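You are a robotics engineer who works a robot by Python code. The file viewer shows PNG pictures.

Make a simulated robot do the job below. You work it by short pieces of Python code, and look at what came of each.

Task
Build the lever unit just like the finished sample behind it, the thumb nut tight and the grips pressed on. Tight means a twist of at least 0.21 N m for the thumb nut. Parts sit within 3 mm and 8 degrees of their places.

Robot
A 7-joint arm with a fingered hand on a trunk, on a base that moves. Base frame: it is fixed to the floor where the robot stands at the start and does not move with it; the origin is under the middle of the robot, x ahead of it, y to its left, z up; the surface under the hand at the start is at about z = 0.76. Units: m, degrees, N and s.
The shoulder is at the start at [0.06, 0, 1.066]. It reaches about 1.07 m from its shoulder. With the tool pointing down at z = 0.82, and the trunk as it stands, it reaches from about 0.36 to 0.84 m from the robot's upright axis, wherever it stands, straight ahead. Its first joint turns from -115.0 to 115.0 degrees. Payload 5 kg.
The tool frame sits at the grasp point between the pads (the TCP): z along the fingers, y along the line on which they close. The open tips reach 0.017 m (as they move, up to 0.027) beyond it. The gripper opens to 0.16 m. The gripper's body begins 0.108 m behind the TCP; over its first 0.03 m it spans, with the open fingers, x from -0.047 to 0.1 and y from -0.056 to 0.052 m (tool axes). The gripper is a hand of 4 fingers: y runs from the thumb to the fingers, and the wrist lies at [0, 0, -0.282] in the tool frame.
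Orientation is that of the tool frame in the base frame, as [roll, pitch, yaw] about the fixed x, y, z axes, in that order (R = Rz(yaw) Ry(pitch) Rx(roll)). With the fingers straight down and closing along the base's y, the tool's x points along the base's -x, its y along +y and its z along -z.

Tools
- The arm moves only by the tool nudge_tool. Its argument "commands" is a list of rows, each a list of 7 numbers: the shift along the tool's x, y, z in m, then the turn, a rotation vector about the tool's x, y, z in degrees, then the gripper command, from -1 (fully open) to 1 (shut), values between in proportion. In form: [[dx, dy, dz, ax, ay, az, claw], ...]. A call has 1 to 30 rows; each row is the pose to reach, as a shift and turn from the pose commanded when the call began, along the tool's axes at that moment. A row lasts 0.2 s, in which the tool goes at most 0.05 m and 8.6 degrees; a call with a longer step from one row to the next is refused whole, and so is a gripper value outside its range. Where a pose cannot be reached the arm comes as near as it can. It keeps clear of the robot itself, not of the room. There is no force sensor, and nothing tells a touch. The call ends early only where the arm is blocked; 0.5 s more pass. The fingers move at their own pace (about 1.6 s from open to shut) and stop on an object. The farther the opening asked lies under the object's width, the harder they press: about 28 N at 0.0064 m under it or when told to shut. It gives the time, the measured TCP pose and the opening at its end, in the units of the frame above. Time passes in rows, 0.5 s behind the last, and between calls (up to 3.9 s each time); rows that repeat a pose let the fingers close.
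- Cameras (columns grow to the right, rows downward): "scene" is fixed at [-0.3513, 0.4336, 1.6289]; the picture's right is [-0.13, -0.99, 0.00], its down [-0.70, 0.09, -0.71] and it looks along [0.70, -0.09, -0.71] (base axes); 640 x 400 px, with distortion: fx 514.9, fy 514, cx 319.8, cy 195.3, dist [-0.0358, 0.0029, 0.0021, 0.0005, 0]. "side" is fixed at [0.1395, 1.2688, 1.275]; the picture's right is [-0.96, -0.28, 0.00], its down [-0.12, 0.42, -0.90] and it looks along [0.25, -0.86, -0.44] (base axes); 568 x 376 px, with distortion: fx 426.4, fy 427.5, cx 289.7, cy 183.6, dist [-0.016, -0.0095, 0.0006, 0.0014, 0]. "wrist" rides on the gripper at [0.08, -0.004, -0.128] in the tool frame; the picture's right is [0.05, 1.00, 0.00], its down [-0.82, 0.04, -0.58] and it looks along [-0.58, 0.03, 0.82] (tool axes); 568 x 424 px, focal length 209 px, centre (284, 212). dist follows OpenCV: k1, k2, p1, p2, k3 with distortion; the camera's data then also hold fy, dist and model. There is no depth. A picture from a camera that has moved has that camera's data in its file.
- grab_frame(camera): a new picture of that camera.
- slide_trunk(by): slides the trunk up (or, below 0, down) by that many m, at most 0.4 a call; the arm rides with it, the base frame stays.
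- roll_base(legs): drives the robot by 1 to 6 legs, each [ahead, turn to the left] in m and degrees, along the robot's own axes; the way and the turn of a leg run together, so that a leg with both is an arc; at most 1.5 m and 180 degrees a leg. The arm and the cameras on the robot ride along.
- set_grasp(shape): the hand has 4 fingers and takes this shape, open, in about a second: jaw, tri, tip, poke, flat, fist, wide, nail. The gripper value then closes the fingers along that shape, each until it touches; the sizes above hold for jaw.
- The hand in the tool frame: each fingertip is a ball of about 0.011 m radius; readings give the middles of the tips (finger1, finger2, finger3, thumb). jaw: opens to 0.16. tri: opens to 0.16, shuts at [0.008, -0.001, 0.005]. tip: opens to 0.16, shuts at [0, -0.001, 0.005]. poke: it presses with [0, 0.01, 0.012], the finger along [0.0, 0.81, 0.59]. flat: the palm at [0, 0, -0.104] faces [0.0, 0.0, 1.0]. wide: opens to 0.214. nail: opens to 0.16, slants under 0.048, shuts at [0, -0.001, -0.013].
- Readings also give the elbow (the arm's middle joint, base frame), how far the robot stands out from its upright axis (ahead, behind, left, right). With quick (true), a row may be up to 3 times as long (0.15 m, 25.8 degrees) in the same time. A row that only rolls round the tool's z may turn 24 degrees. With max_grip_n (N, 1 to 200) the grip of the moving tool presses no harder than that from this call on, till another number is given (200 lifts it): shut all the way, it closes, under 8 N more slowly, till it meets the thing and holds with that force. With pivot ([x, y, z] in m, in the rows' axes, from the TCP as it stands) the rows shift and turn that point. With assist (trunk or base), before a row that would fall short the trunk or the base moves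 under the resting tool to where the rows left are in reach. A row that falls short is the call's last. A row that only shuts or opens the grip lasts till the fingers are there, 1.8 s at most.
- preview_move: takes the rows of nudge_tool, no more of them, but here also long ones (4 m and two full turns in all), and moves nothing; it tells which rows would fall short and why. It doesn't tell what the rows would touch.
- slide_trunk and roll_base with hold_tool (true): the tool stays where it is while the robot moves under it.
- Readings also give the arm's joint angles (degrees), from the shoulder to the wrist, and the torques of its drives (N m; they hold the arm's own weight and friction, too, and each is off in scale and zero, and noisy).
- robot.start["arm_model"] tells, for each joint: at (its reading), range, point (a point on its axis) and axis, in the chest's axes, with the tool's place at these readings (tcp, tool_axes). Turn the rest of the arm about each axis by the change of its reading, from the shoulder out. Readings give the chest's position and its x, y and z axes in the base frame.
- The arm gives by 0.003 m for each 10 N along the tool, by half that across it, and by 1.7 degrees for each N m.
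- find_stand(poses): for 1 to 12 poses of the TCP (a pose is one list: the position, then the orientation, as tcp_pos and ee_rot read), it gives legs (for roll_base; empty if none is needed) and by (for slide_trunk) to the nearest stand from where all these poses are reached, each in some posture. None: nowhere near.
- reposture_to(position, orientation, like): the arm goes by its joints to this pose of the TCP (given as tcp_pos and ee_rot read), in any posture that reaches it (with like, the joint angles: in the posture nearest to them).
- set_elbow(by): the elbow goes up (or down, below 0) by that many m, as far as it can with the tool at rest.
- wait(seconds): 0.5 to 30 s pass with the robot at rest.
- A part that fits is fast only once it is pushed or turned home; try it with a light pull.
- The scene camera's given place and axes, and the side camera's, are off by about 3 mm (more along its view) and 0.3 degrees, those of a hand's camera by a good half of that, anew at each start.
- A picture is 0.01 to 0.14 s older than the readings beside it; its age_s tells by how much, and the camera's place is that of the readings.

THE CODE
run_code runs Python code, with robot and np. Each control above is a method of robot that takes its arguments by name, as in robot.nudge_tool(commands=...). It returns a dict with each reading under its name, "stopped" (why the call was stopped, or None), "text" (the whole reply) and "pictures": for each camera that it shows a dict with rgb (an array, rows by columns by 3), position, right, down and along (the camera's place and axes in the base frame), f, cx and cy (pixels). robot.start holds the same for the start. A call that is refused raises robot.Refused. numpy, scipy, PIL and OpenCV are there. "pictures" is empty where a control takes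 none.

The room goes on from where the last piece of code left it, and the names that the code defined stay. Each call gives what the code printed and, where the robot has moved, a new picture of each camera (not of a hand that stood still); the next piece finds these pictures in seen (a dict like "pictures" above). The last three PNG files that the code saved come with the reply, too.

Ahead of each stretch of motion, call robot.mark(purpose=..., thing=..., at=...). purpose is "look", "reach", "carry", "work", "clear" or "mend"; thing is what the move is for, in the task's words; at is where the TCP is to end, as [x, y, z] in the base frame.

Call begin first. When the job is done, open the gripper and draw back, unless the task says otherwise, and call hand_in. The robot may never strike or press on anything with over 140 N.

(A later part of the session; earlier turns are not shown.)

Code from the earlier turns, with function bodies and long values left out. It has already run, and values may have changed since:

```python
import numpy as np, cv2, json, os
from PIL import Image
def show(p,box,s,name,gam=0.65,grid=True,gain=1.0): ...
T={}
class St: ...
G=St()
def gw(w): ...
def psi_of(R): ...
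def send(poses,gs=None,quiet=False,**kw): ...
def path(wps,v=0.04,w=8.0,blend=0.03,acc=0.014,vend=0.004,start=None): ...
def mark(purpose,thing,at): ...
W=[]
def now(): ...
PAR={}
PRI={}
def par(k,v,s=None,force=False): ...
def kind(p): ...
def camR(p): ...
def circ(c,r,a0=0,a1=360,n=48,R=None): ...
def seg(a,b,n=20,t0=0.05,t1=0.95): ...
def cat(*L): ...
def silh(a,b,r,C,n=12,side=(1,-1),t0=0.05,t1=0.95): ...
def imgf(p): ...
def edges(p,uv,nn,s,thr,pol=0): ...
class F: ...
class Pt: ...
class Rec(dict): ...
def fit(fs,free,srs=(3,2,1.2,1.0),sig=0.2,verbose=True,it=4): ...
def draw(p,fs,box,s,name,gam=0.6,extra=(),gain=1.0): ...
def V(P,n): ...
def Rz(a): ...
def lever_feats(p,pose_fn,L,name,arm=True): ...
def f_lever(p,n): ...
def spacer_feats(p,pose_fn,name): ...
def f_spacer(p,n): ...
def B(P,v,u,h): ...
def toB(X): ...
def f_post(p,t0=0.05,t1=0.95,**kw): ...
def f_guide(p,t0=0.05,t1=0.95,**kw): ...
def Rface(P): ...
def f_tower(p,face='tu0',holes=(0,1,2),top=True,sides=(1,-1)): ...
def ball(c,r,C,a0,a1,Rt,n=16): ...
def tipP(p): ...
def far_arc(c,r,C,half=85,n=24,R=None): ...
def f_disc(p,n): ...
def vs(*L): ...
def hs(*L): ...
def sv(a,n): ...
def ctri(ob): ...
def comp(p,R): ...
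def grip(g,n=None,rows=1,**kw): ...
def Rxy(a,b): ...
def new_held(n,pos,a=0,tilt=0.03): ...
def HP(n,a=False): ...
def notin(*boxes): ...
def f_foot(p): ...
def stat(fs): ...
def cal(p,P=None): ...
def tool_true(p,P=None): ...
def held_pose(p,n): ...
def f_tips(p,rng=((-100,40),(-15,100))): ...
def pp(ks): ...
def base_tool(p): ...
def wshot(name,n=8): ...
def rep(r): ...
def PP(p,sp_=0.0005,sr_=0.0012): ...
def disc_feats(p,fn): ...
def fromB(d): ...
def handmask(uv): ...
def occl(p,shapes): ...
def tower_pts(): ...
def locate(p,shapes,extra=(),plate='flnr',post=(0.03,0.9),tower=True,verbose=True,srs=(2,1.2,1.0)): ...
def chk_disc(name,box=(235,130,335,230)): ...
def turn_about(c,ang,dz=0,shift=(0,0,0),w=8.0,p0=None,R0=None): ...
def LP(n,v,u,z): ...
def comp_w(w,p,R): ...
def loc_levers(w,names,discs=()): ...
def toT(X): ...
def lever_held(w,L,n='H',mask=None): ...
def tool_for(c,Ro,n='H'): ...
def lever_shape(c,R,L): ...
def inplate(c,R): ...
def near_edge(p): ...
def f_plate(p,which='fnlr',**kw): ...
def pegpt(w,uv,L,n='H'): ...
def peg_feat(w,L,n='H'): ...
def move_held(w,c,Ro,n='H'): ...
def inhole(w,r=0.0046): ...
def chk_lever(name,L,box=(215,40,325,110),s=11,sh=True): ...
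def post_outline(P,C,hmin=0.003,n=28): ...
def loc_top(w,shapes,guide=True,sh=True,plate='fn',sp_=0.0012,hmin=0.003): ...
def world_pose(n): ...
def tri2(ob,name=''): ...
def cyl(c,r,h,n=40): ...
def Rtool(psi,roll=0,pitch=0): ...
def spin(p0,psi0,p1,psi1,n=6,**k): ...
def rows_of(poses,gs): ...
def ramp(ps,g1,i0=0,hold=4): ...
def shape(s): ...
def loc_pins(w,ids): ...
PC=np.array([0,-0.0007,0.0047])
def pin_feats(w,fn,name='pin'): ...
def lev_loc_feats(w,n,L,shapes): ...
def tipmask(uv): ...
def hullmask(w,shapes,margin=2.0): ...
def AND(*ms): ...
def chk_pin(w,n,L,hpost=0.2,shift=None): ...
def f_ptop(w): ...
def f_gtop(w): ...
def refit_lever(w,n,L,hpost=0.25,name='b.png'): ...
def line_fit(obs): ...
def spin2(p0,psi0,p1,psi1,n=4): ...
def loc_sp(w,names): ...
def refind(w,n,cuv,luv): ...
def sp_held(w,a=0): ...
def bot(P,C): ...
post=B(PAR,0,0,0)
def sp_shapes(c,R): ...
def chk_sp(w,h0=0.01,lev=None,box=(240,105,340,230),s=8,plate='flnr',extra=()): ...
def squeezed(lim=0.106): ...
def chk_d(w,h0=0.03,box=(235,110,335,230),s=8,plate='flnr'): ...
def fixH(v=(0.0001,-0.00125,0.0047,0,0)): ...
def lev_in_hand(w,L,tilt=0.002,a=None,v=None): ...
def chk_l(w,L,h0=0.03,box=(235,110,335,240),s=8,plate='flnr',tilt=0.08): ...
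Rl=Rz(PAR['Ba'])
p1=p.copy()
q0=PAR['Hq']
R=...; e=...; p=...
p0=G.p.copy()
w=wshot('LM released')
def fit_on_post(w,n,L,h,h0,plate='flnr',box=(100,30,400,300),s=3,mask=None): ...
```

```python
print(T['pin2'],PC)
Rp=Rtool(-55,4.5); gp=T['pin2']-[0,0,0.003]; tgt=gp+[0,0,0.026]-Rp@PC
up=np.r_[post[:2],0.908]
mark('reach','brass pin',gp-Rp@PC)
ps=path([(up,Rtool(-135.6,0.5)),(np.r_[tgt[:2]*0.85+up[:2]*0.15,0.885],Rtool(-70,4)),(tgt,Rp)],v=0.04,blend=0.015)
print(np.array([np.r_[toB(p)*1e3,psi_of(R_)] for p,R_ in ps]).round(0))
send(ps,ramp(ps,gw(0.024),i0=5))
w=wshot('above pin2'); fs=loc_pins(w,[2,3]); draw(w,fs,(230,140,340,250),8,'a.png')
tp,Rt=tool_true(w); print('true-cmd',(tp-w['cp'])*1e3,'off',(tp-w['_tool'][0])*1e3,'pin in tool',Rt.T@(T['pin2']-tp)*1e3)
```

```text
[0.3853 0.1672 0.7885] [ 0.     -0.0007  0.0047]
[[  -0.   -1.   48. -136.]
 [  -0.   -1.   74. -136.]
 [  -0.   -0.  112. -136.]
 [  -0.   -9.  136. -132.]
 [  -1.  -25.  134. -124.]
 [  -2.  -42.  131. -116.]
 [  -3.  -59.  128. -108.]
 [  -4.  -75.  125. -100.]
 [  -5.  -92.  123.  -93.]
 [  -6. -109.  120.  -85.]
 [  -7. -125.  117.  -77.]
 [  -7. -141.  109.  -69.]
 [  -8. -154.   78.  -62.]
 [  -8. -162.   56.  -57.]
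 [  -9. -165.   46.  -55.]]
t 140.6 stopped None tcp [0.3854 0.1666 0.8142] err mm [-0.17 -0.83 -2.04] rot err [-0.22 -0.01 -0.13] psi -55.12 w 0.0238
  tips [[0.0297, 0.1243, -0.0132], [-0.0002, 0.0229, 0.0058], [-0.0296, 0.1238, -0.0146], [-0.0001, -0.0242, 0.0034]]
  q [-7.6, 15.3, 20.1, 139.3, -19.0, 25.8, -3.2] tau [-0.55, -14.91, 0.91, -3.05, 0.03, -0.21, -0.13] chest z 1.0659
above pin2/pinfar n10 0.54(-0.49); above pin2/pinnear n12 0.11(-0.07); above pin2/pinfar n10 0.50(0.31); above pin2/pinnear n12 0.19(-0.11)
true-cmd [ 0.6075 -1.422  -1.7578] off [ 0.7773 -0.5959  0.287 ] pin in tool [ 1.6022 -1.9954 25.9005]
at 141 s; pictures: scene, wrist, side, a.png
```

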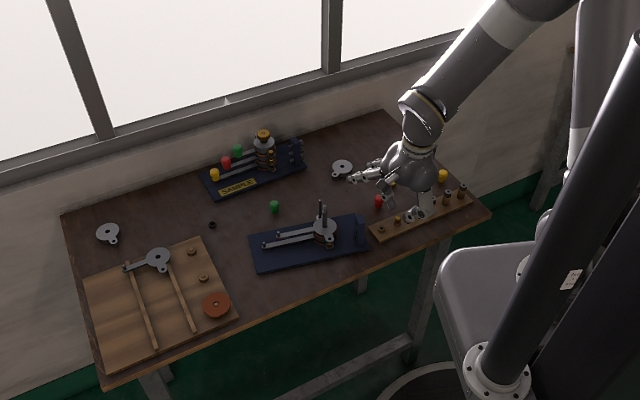

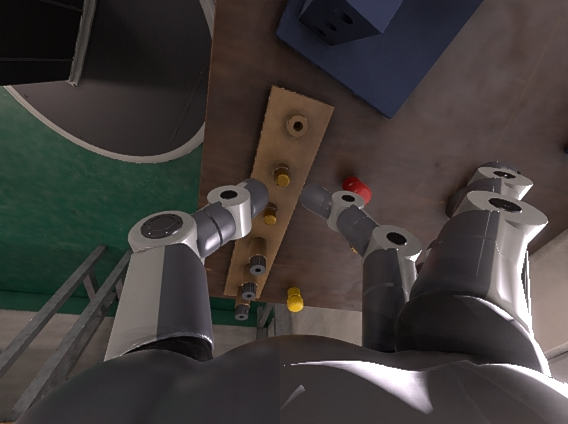

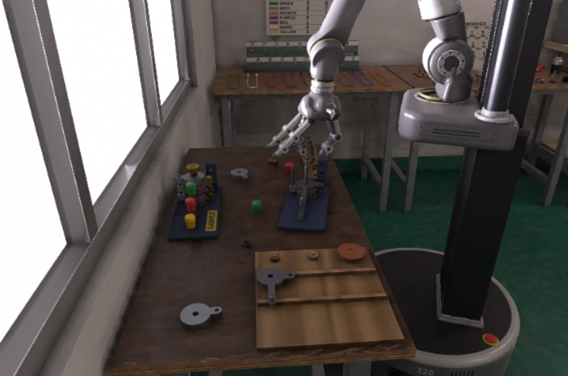

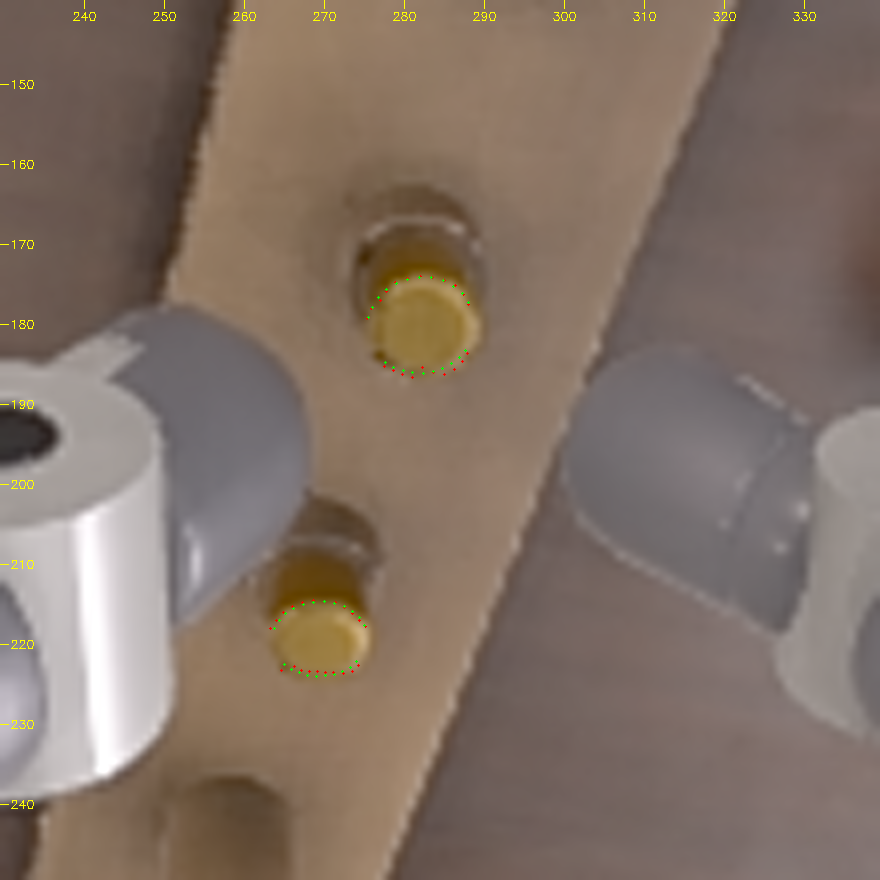

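```python
p,Rc=comp_w(w,gp-Rp@PC,Rp); p[2]-=0.001; print(p)
send(path([(p,Rc)],v=0.012),[gw(0.022)]*len(path([(p,Rc)],v=0.012)))
w=wshot('at pin2'); fs=loc_pins(w,[2,3]); draw(w,fs,(230,140,340,250),8,'a.png')
tp,Rt=tool_true(w); print('true-cmd',(tp-w['cp'])*1e3,'off',(tp-w['_tool'][0])*1e3,'pin in tool',Rt.T@(T['pin2']-tp)*1e3,'want',Rp.T@np.array([0,0,3.0])+PC*1e3)
```

```text
[0.3849 0.1688 0.791 ]
t 141.6 stopped None tcp [0.3844 0.1687 0.7895] err mm [-0.52 -0.1  -1.49] rot err [ 0.16 -0.05 -0.29] psi -55.19 w 0.0201
  tips [[0.0302, 0.1242, -0.0153], [0.0001, 0.0214, 0.0068], [-0.0296, 0.1238, -0.0146], [-0.0001, -0.0221, 0.0041]]
  q [-10.4, 19.3, 17.4, 139.7, -21.0, 20.6, 1.4] tau [0.84, -15.74, 1.23, -2.68, 0.1, -0.16, -0.11] chest z 1.0659
at pin2/pinfar n10 0.48(-0.36); at pin2/pinnear n12 0.21(-0.03); at pin2/pinfar n10 0.29(-0.02); at pin2/pinnear n12 0.27(-0.05)
true-cmd [-0.4225  0.2549 -1.4467] off [0.0943 0.3547 0.0408] pin in tool [-1.9712 -0.5261  1.0012] want [ 0.     -0.4646  1.7092]
at 142 s; pictures: scene, wrist, side, a.png
```

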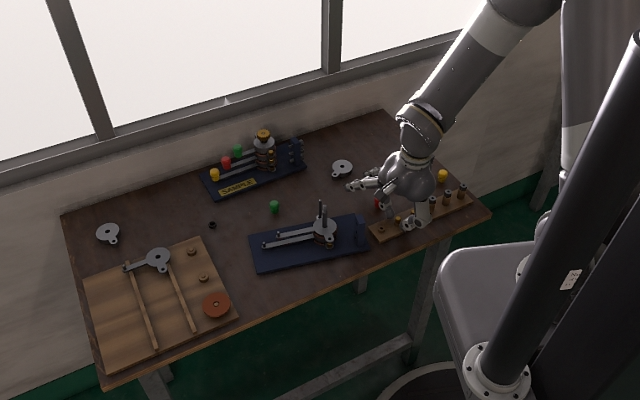

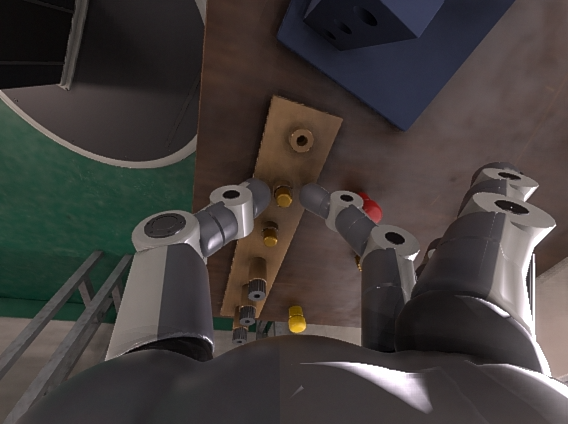

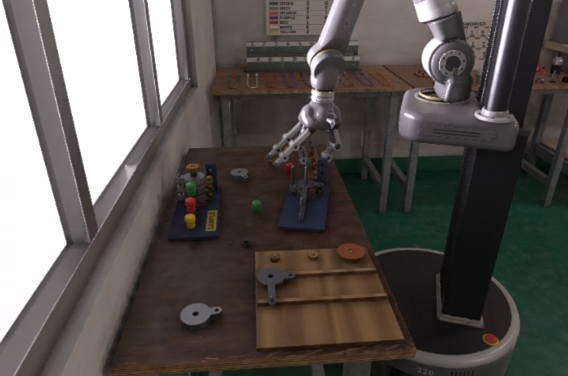

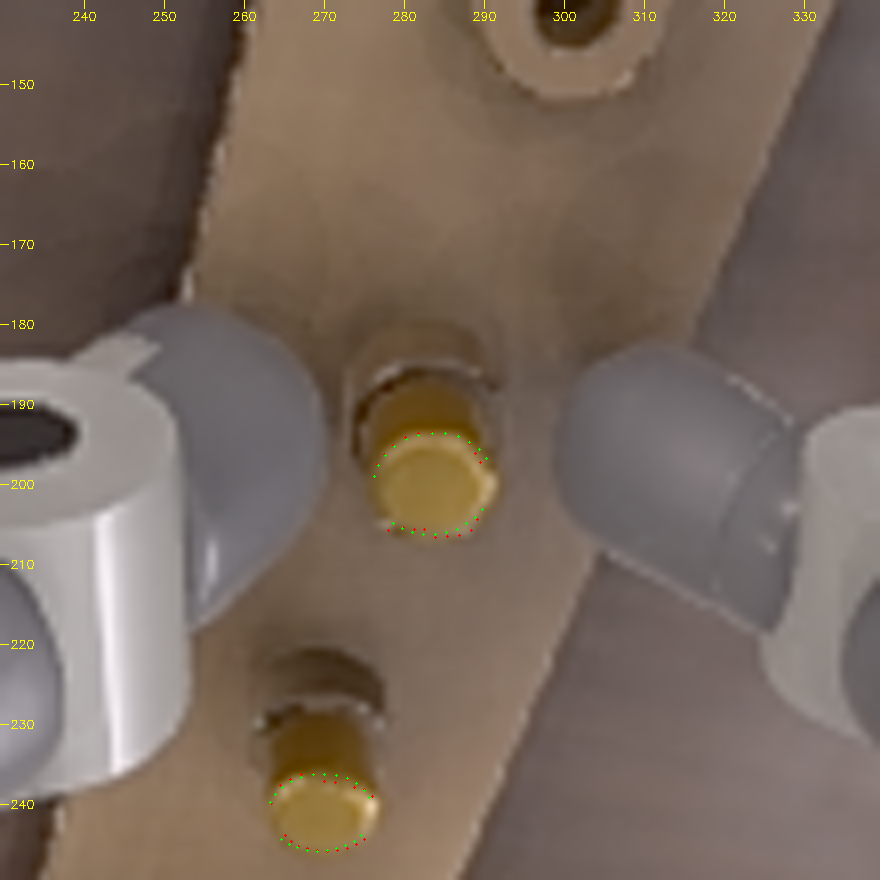

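```python
p=G.p+G.R@np.array([-0.0018,0,-0.0006])
send([(p,G.R)]*5,[G.g,1,1,1,1],max_grip_n=5)
w=wshot('grip pin2',6); new_held('H',[0,-0.0007,0.0015],0,0.02); PAR['Hp']=np.radians(0)
c,R=held_pose(w,'H')(PAR); print(R[:,2]); show(w,(250,165,320,230),12,'a.png')
```

```text
t 143.5 stopped None tcp [0.3858 0.1669 0.792 ] err mm [-0.19 -0.45  0.42] rot err [ 0.1 -0.1 -0.2] psi -55.10 w 0.0051
  tips [[0.0303, 0.1035, -0.0001], [-0.0004, 0.0144, 0.0072], [-0.0298, 0.1031, -0.0003], [0.0001, -0.0162, 0.0053]]
  q [-9.9, 19.1, 17.6, 139.8, -20.8, 20.7, 0.9] tau [0.1, -14.92, 1.25, -2.86, 0.14, -0.14, -0.09] chest z 1.0659
[-0.066  -0.0507  0.9965]
at 144 s; pictures: scene, wrist, side, a.png
```

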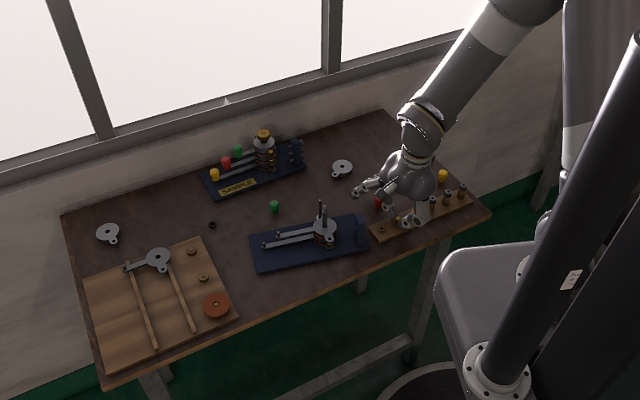

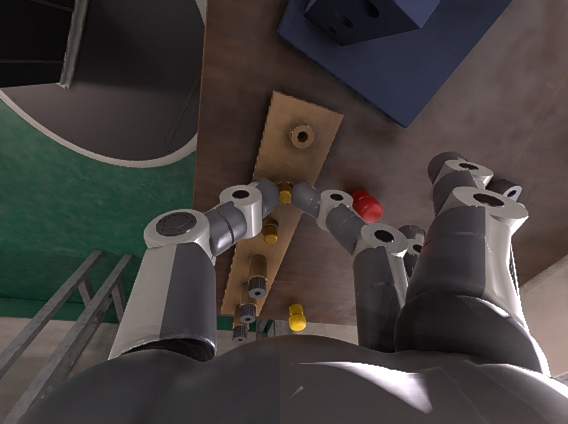

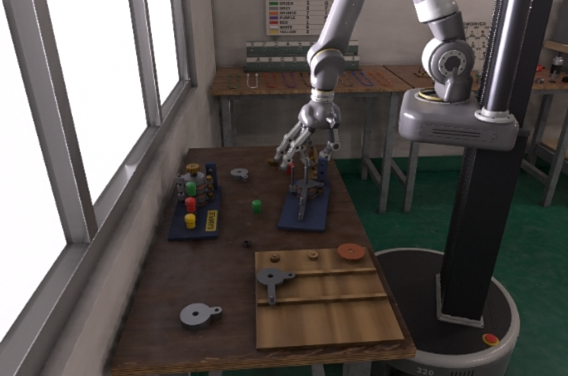

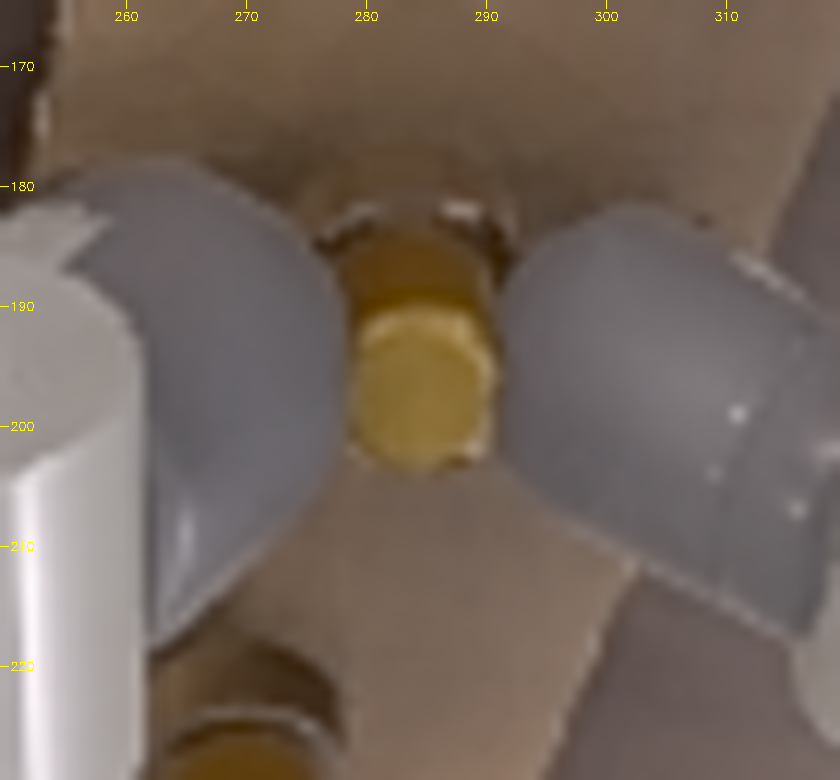

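```python
cM2,RM2=world_pose('M2')(PAR); lug2=cM2-RM2[:,0]*0.036
mark('carry','brass pin',lug2+[0,0,0.016])
send(path([(G.p+[0,0,0.010],G.R,0.004),(G.p+[0,0,0.03],G.R,0.015)],blend=0,vend=0.008))
w=wshot('lift pin2',6); print({k:PAR[k] for k in('pin_r','pin_h')})
new_held('H',[0,0,0.0033],0,0.03); PRI['Hz']=(0.0033,0.0005); par('Hp',np.radians(4.5),0.05,True)
c,R=held_pose(w,'H')(PAR); print(R[:,2])
fs=pin_feats(w,held_pose(w,'H')); fit(fs,HP('H'),srs=(2,1.2),verbose=2); draw(w,fs,(250,165,320,230),12,'a.png'); print(held_pose(w,'H')(PAR)[1][:,2])
w1=[x for x in W if 'pin' in x['name']]; print([x['name'] for x in w1])
```

```text
t 144.9 stopped None tcp [0.3836 0.1671 0.8213] err mm [-2.38 -0.29 -0.23] rot err [ 0.1  -0.26 -0.28] psi -55.17 w 0.0051
  tips [[0.0294, 0.0997, 0.0017], [-0.0004, 0.0144, 0.0072], [-0.0299, 0.1002, 0.0015], [0.0001, -0.0162, 0.0053]]
  q [-6.4, 14.1, 21.4, 139.6, -17.7, 26.4, -4.6] tau [0.37, -13.32, 0.96, -4.15, 0.13, -0.06, -0.16] chest z 1.0659
{'pin_r': 0.0055, 'pin_h': 0.0105}
[-0.1328 -0.0951  0.9866]
Hx=-0.34±0.25  Hy=-0.53±0.09  Hz=2.99±0.43  Hp=-27.85±14.13  Hq=18.34±9.60
lift pin2/pinfar n10 0.46(-0.31); lift pin2/pinnear n10 0.23(0.04); lift pin2/pinbot n12 0.13(-0.06)
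[-0.0355 -0.0498  0.9981]
['above pin1', 'at pin1', 'lift pin1', 'pin1 over lug', 'pin1 tip', 'pin1 in', 'pin1 released', 'above pin2', 'at pin2', 'grip pin2', 'lift pin2']
at 145 s; pictures: scene, wrist, side, a.png
```

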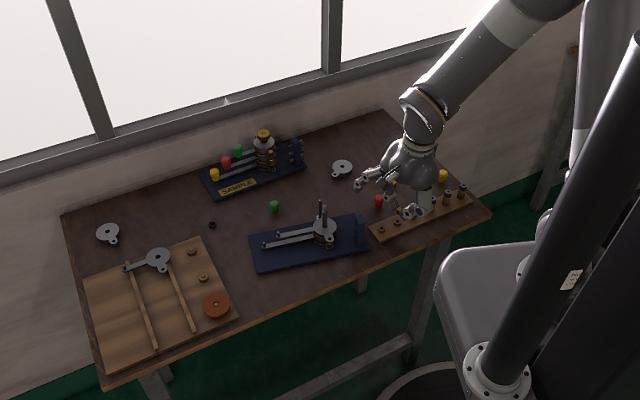

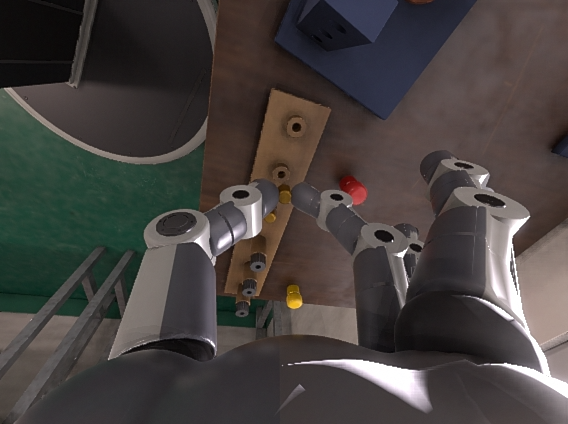

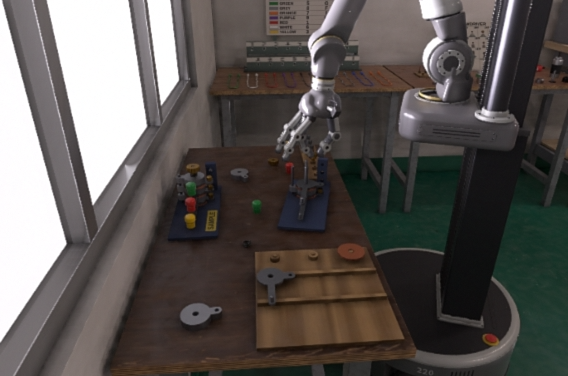

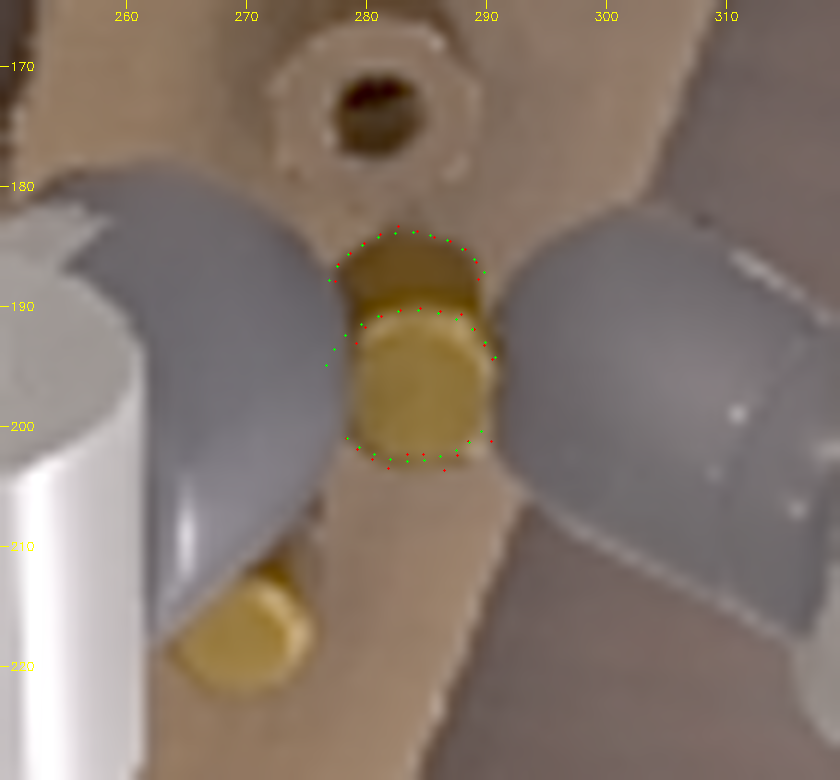

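```python
def byname(n): return [x for x in W if x['name']==n][-1]
ims=[show(byname(n),(268,172,300,210),14,None,gain=1.3) for n in('lift pin1','pin1 over lug','pin1 tip','pin1 in')]
ims2=[show(byname(n),(268,172,300,210),14,None,gain=1.3) for n in('at pin2','grip pin2','lift pin2','pin1 released')]
Image.fromarray(np.vstack([np.hstack(ims),np.hstack(ims2)])).save('a.png')
for n in('pin1 over lug','pin1 tip','pin1 in'):
    x=byname(n); tp,Rt=tool_true(x); cM,RM=world_pose('M1')(PAR); print(n,Rt.T@(cM-RM[:,0]*0.036-tp)*1e3)
```

```text
pin1 over lug [-3.1379 -2.1039 24.3766]
pin1 tip [-0.8088 -1.9435 21.8225]
pin1 in [-2.1103 -1.4388 17.0367]
at 145 s; pictures: a.png
```

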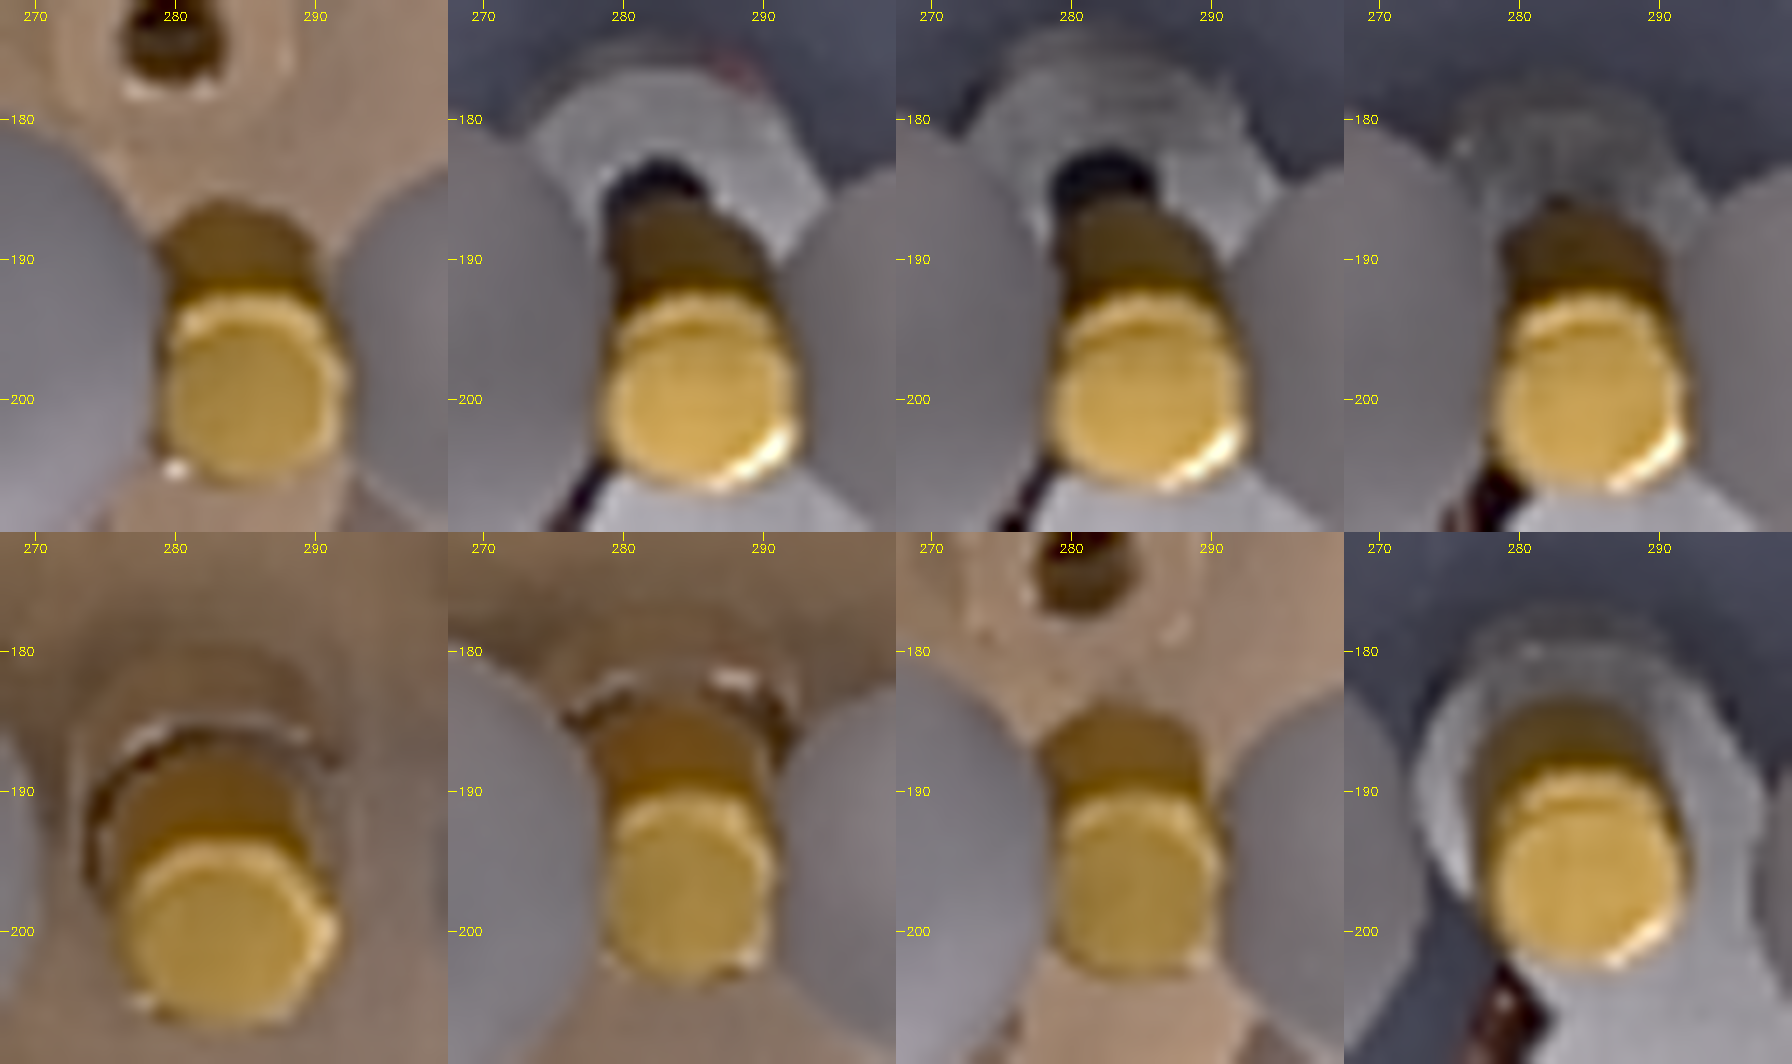

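```python
for k,v in zip('xyzpq',(-0.0003,-0.0002,0.0033,-0.07,0)): par('H'+k,v,0.002,True)
par('Ha',0,None,True)
def pin_tool(tipxyz,psi):
    Ro=Rz(np.radians(psi)); return tool_for(np.array(tipxyz)+[0,0,0.016],Ro)
pt,Rt=pin_tool(lug2+[0,0,0.0075],-39.5); print(pt,Rt[:,2],toB(pt))
hi=B(PAR,0,0,0.114)[2]
ps=path([(np.r_[G.p[:2]*0.9+pt[:2]*0.1,hi],Rtool(-52,4.5)),(np.r_[pt[:2],hi],Rt),(pt,Rt)],v=0.035,blend=0.012,acc=0.012)
print(np.array([np.r_[toB(p)*1e3,psi_of(R_)] for p,R_ in ps]).round(0)); send(ps)
w=wshot('pin2 over lug'); show(w,(150,60,500,330),3,'b.png'); show(w,(255,160,345,245),10,'a.png')
```

```text
[0.3341 0.3265 0.8295] [ 0.0445  0.054  -0.9976] [-0.036  -0.0001  0.0592]
[[  -9. -162.   62.  -54.]
 [ -10. -157.   84.  -53.]
 [ -12. -144.  113.  -52.]
 [ -17. -111.  114.  -49.]
 [ -23.  -78.  114.  -46.]
 [ -29.  -44.  114.  -43.]
 [ -34.  -11.  114.  -40.]
 [ -36.   -0.   89.  -40.]
 [ -36.   -0.   69.  -40.]
 [ -36.   -0.   59.  -40.]]
t 147.4 stopped None tcp [0.3331 0.3264 0.829 ] err mm [-1.   -0.08 -0.49] rot err [ 0.03 -0.08  0.02] psi -39.48 w 0.0051
  tips [[0.0294, 0.0997, 0.0017], [-0.0004, 0.0144, 0.0072], [-0.0299, 0.1002, 0.0015], [-0.0006, -0.0161, 0.0047]]
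  q [-24.7, 20.7, 28.0, 129.0, -28.4, 34.5, 8.2] tau [-0.28, -16.41, 1.6, -4.38, -0.03, -0.21, -0.07] chest z 1.0659
at 147 s; pictures: scene, wrist, side, b.png, a.png
```

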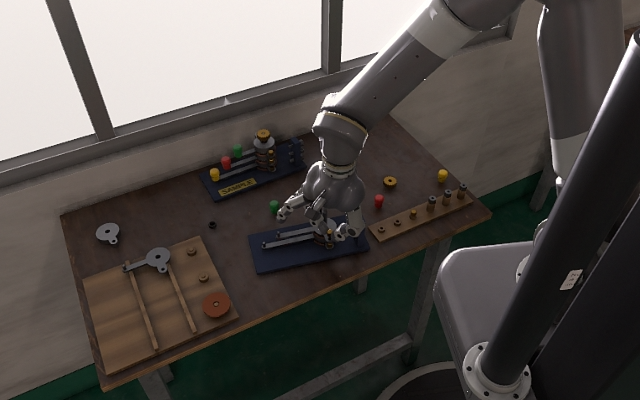

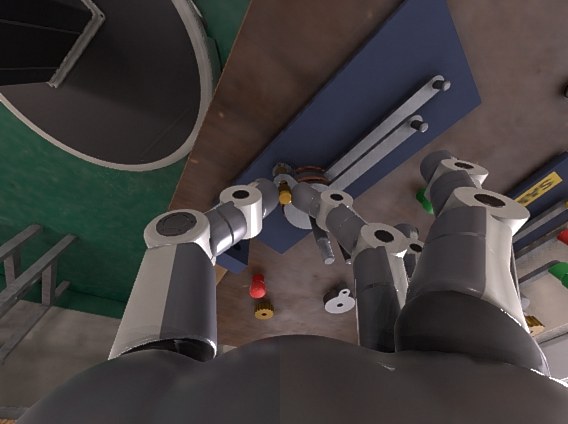

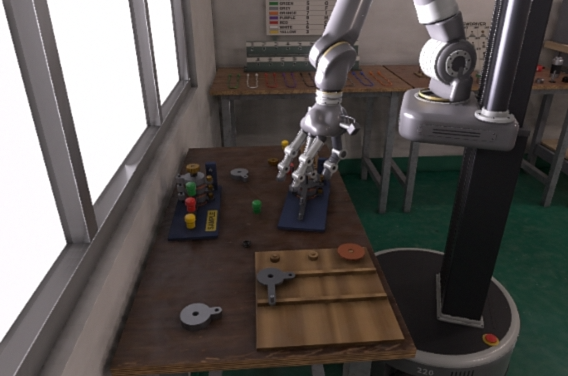

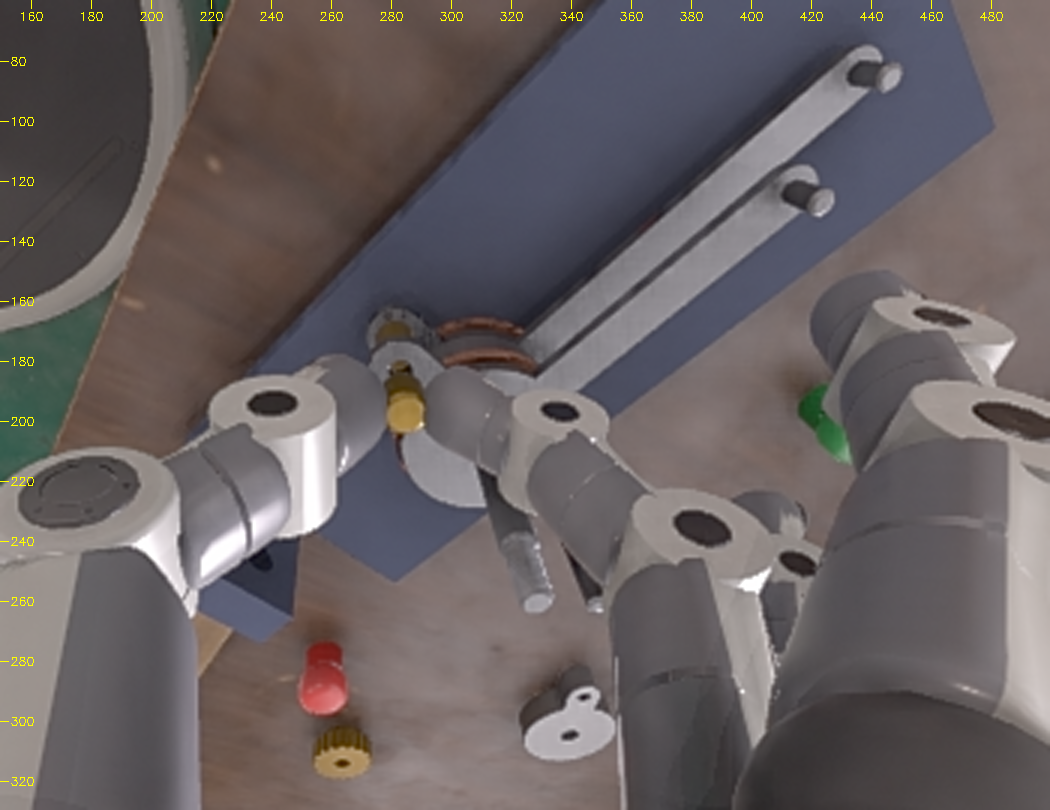

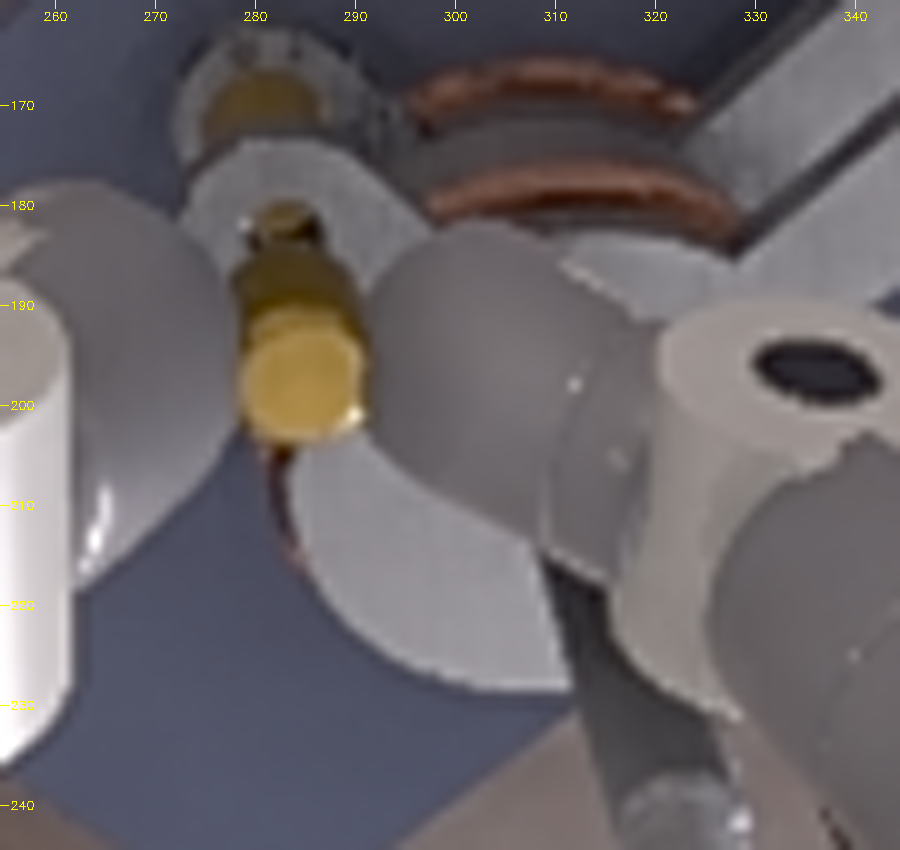

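```python
def chk_pin2(w,n,L,hpost=0.6):
    rods=[np.vstack(cyl(B(PAR,0,0,0.095),0.005,0.06)),np.vstack(cyl(B(PAR,0.035,0,0.077),0.003,0.04))]
    ks=PP(w,0.0012,0.0008); PRI[w['name']+'_dz']=(0,0.0005)
    fn=world_pose(n); fs=lever_feats(w,fn,PAR[L],'m'); fs=[fs[0]]+fs[2:]
    def pg(P,C): c,R=fn(P); return far_arc(c+R@[0,P[L],P['peg_h']-0.0003],P['peg_r'],C,100,12,R)
    fs.append(F(w,pg,name='peg',w=0.7))
    m=AND(tipmask,hullmask(w,rods),lambda uv:~((np.abs(uv[:,0]-284)<8)&(uv[:,1]>183)&(uv[:,1]<206)))
    for f in fs: f.mask=m
    fs[0].pol=-1; fs[2].pol=-1; fs[1].w=0.4
    g=f_post(w,hpost,0.95)+f_ptop(w)
    for f in g: f.mask=tipmask; f.w=0.4
    h=f_plate(w,'nlf')
    for f in h: f.mask=tipmask; f.w=0.3
    fit(fs+g+h,ks,srs=(3,2,1.2,1),verbose=0); stat(fs+g+h)
    f2=pin_feats(w,held_pose(w,'H'))[:2]; fit(f2,['Hx','Hy'],srs=(1.2,1),verbose=1)
    c,R=held_pose(w,'H')(PAR); cM,RM=fn(PAR); lug=cM-RM[:,0]*0.036; tip=c-R[:,2]*0.016
    tp,Rt=tool_true(w)
    print('off',(tp-w['_tool'][0])*1e3,'true-cmd',(tp-w['cp'])*1e3,'tip-hole (base)',(tip-lug)*1e3,'hole in tool',Rt.T@(lug-tp)*1e3)
    draw(w,fs+g+h+f2,(255,160,345,245),11,'a.png',extra=[circ(tip,0.0027,R=R,n=24)[0]]); draw(w,fs+g+h,(150,20,500,290),3,'b.png'); return tip-lug
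e=chk_pin2(w,'M2','LMl')
```

```text
pin2 over lug/mhub n14 0.09(-0.04); pin2 over lug/mlugh n6 0.13(0.08); pin2 over lug/mlug n7 0.07(0.06); pin2 over lug/marm_ n27 0.09(0.07); pin2 over lug/peg n12 0.12(-0.09); pin2 over lug/post n9 0.05(-0.04); pin2 over lug/ptop n16 0.58(-0.07); pin2 over lug/pln n33 0.87(-0.87); pin2 over lug/pll n17 0.23(-0.21); pin2 over lug/plf n29 0.04(-0.02)
Hx=-0.77±0.07  Hy=-0.56±0.11
off [ 0.1837 -0.0435 -0.0645] true-cmd [-0.8177 -0.1246 -0.5574] tip-hole (base) [-0.6621 -0.6659  6.9165] hole in tool [-0.8581 -1.2455 26.2267]
at 147 s; pictures: a.png, b.png
```

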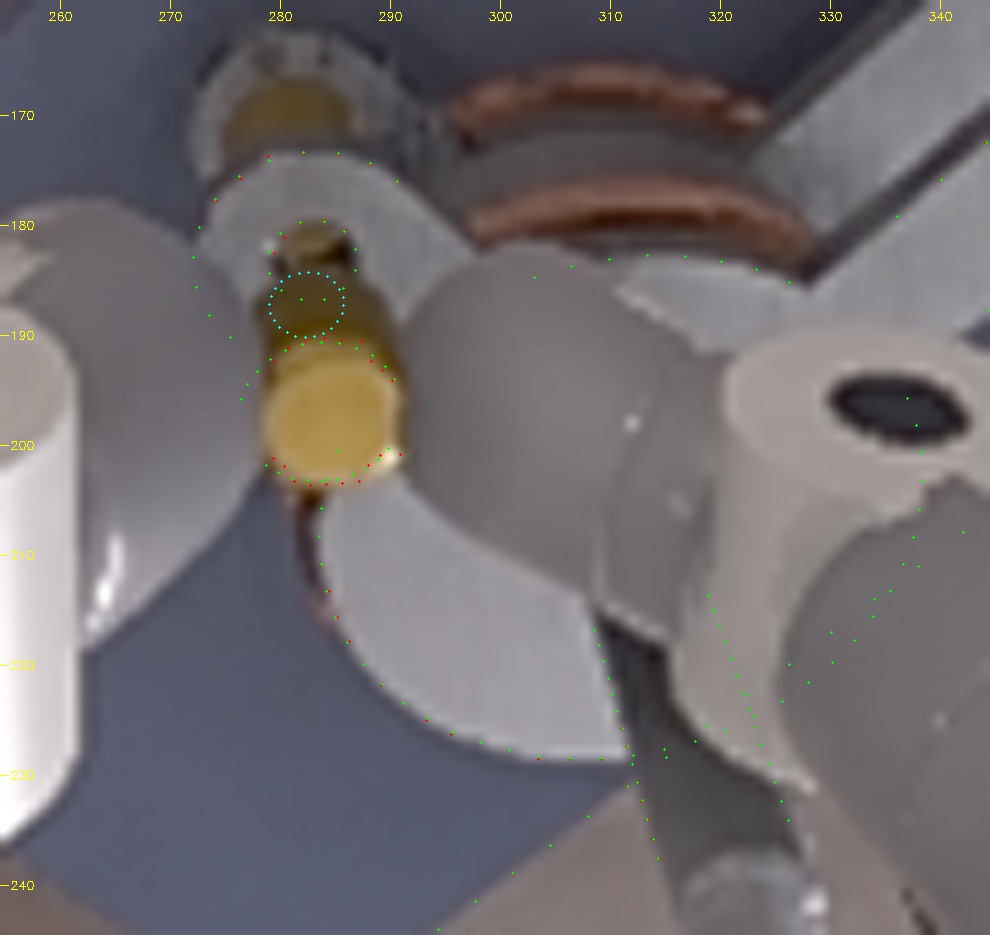

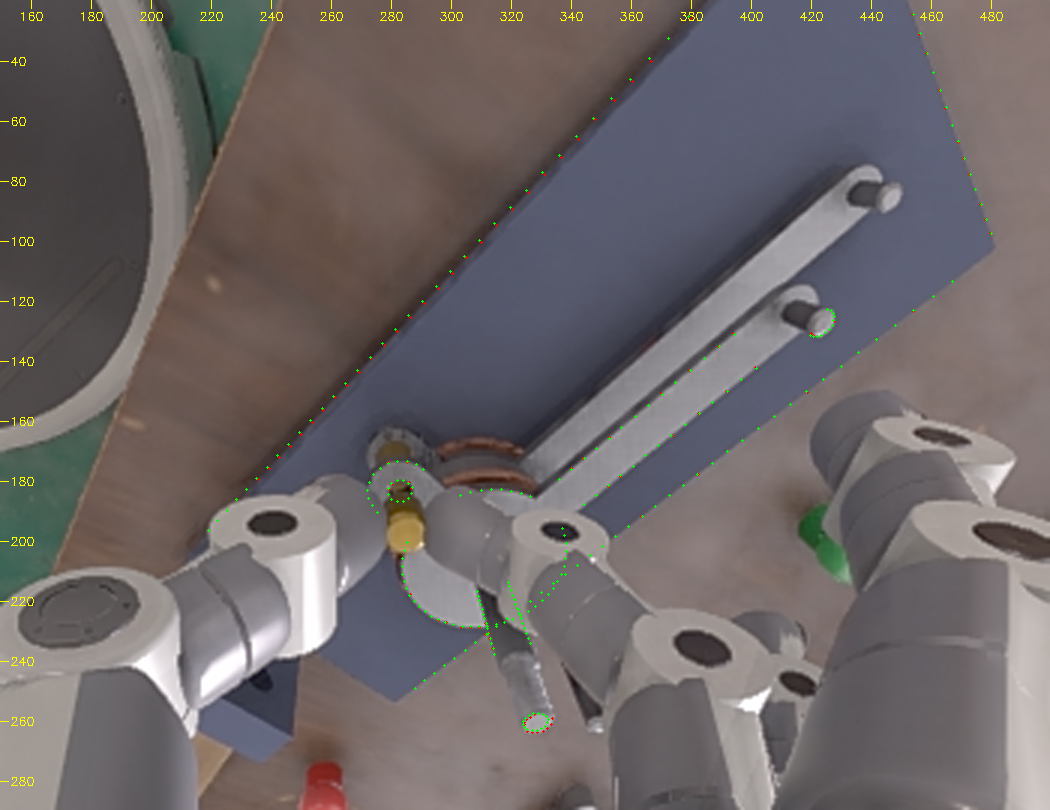

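```python
send(path([(G.p-e+[0,0,0.003],G.R)],v=0.003))
w=wshot('pin2 tip'); e=chk_pin2(w,'M2','LMl')
```

```text
t 148.1 stopped None tcp [0.3327 0.3276 0.8251] err mm [-2.02  0.43 -0.52] rot err [ 0.16 -0.18 -0.03] psi -39.53 w 0.0051
  tips [[0.0294, 0.0997, 0.0017], [-0.0004, 0.0144, 0.0072], [-0.0299, 0.1002, 0.0015], [-0.0006, -0.0161, 0.0047]]
  q [-25.1, 21.2, 27.6, 128.9, -28.8, 34.0, 8.9] tau [0.73, -17.2, 2.08, -3.94, 0.07, -0.21, -0.14] chest z 1.0659
pin2 tip/mhub n15 0.04(0.01); pin2 tip/mlugh n2 0.69(0.69); pin2 tip/mlug n6 0.05(-0.02); pin2 tip/marm_ n26 0.08(0.06); pin2 tip/peg n12 0.09(-0.03); pin2 tip/post n13 0.08(-0.05); pin2 tip/ptop n16 0.50(-0.12); pin2 tip/pln n32 0.98(-0.98); pin2 tip/pll n17 0.08(-0.04); pin2 tip/plf n29 0.10(-0.10)
Hx=-0.86±0.06  Hy=-0.68±0.08
off [0.8514 0.0161 0.3498] true-cmd [-1.1638  0.4422 -0.1683] tip-hole (base) [-0.3256  0.4494  3.3795] hole in tool [-1.3945 -2.1922 22.6205]
at 148 s; pictures: scene, wrist, side, a.png, b.png
```

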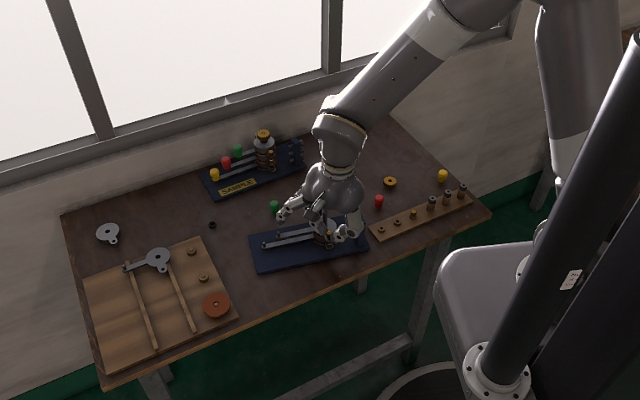

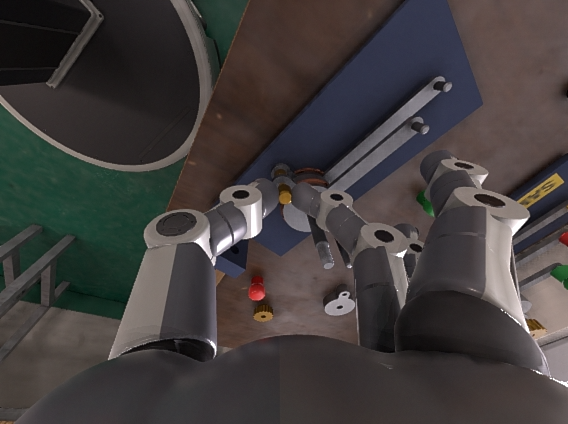

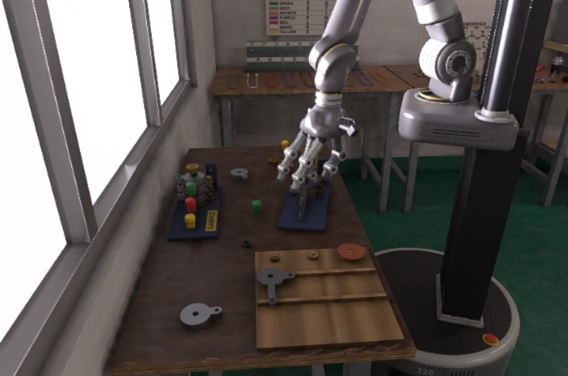

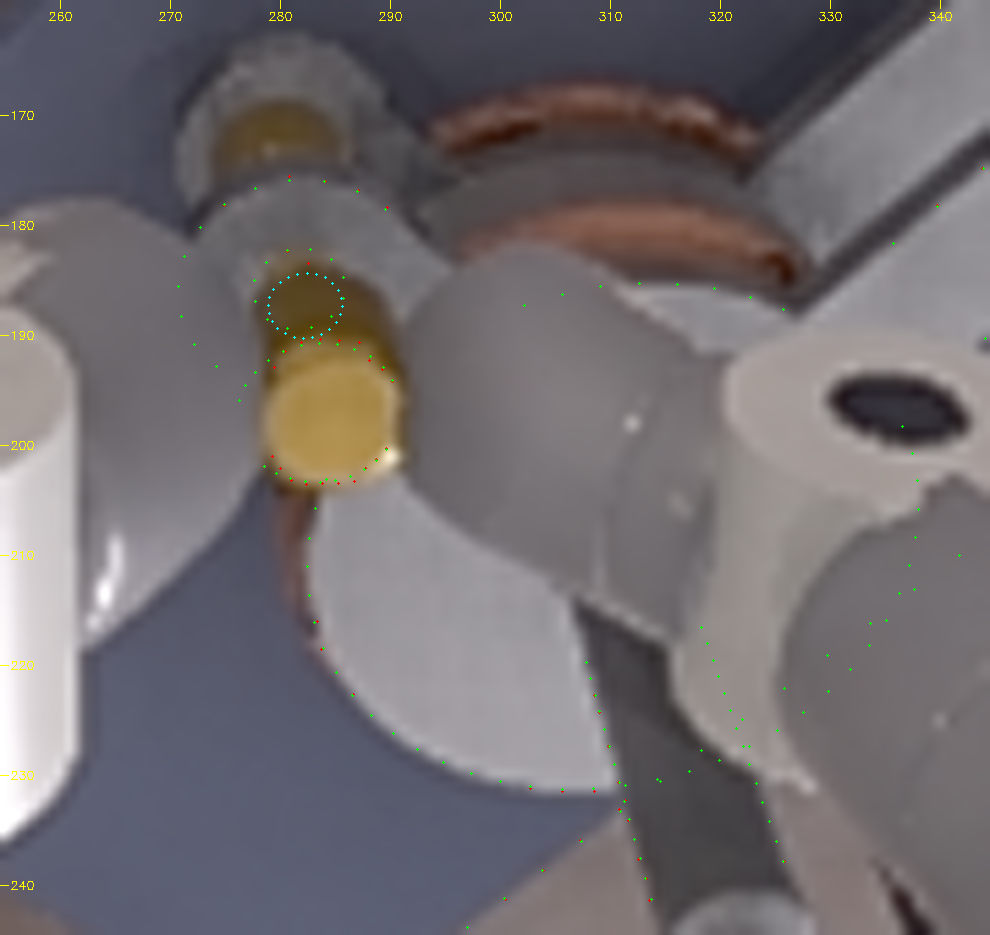

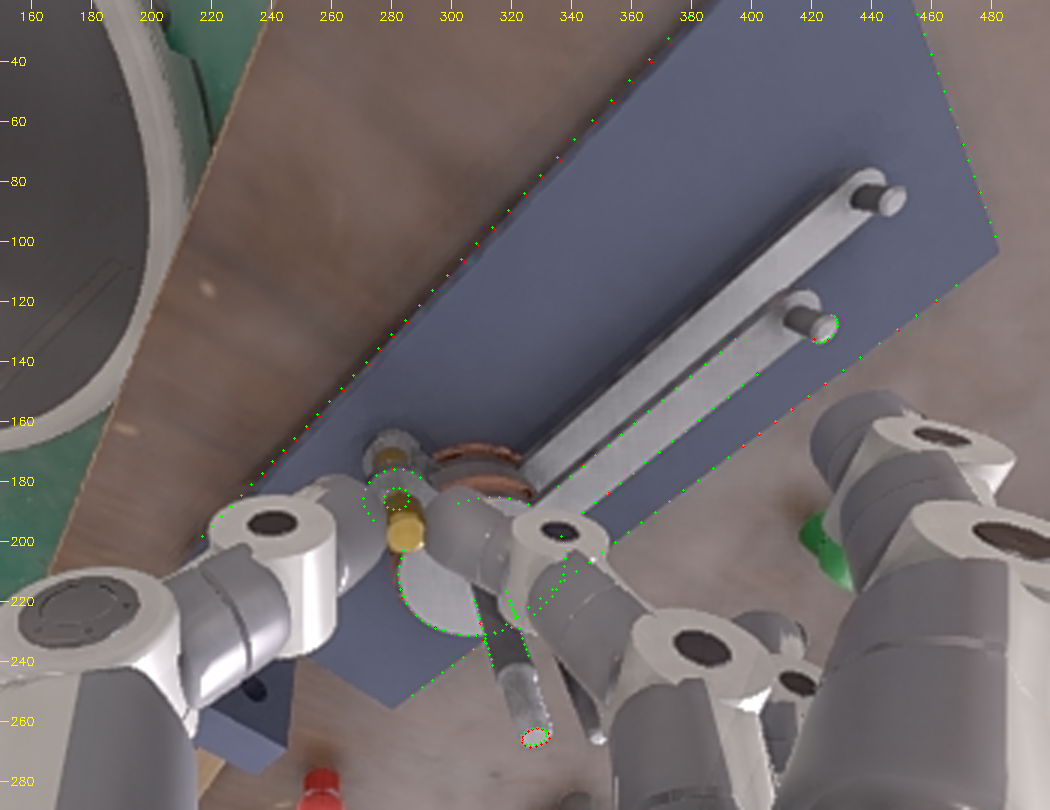

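```python
p=G.p+np.r_[-e[:2],-0.0046]
send([(G.p+np.r_[-e[:2],-0.001],G.R),(G.p+np.r_[-e[:2],-0.003],G.R),(p,G.R)])
w=wshot('pin2 in'); e=chk_pin2(w,'M2','LMl')
```

```text
t 149.1 stopped None tcp [0.3342 0.3261 0.8209] err mm [-0.82 -0.59 -0.12] rot err [ 0.11 -0.07  0.04] psi -39.46 w 0.0051
  tips [[0.0294, 0.0997, 0.0017], [-0.0004, 0.0144, 0.0072], [-0.0299, 0.1002, 0.0015], [-0.0006, -0.0161, 0.0047]]
  q [-25.3, 21.8, 27.2, 129.0, -29.1, 33.3, 9.3] tau [-0.27, -16.62, 1.97, -4.54, -0.01, -0.18, -0.12] chest z 1.0659
pin2 in/mhub n16 0.05(0.03); pin2 in/mlugh n2 0.14(-0.14); pin2 in/mlug n6 0.23(0.13); pin2 in/marm_ n26 0.08(0.07); pin2 in/peg n12 0.15(0.09); pin2 in/post n14 0.08(0.05); pin2 in/ptop n16 0.57(-0.07); pin2 in/pln n30 0.91(-0.90); pin2 in/pll n16 0.08(-0.03); pin2 in/plf n28 0.05(-0.01)
Hx=-0.81±0.06  Hy=-0.67±0.09
off [0.6169 0.1549 0.4299] true-cmd [-0.1998 -0.4328  0.3147] tip-hole (base) [ 0.9068 -0.8449 -0.7365] hole in tool [ 0.4297 -1.6603 18.5327]
at 149 s; pictures: scene, wrist, side, a.png, b.png
```

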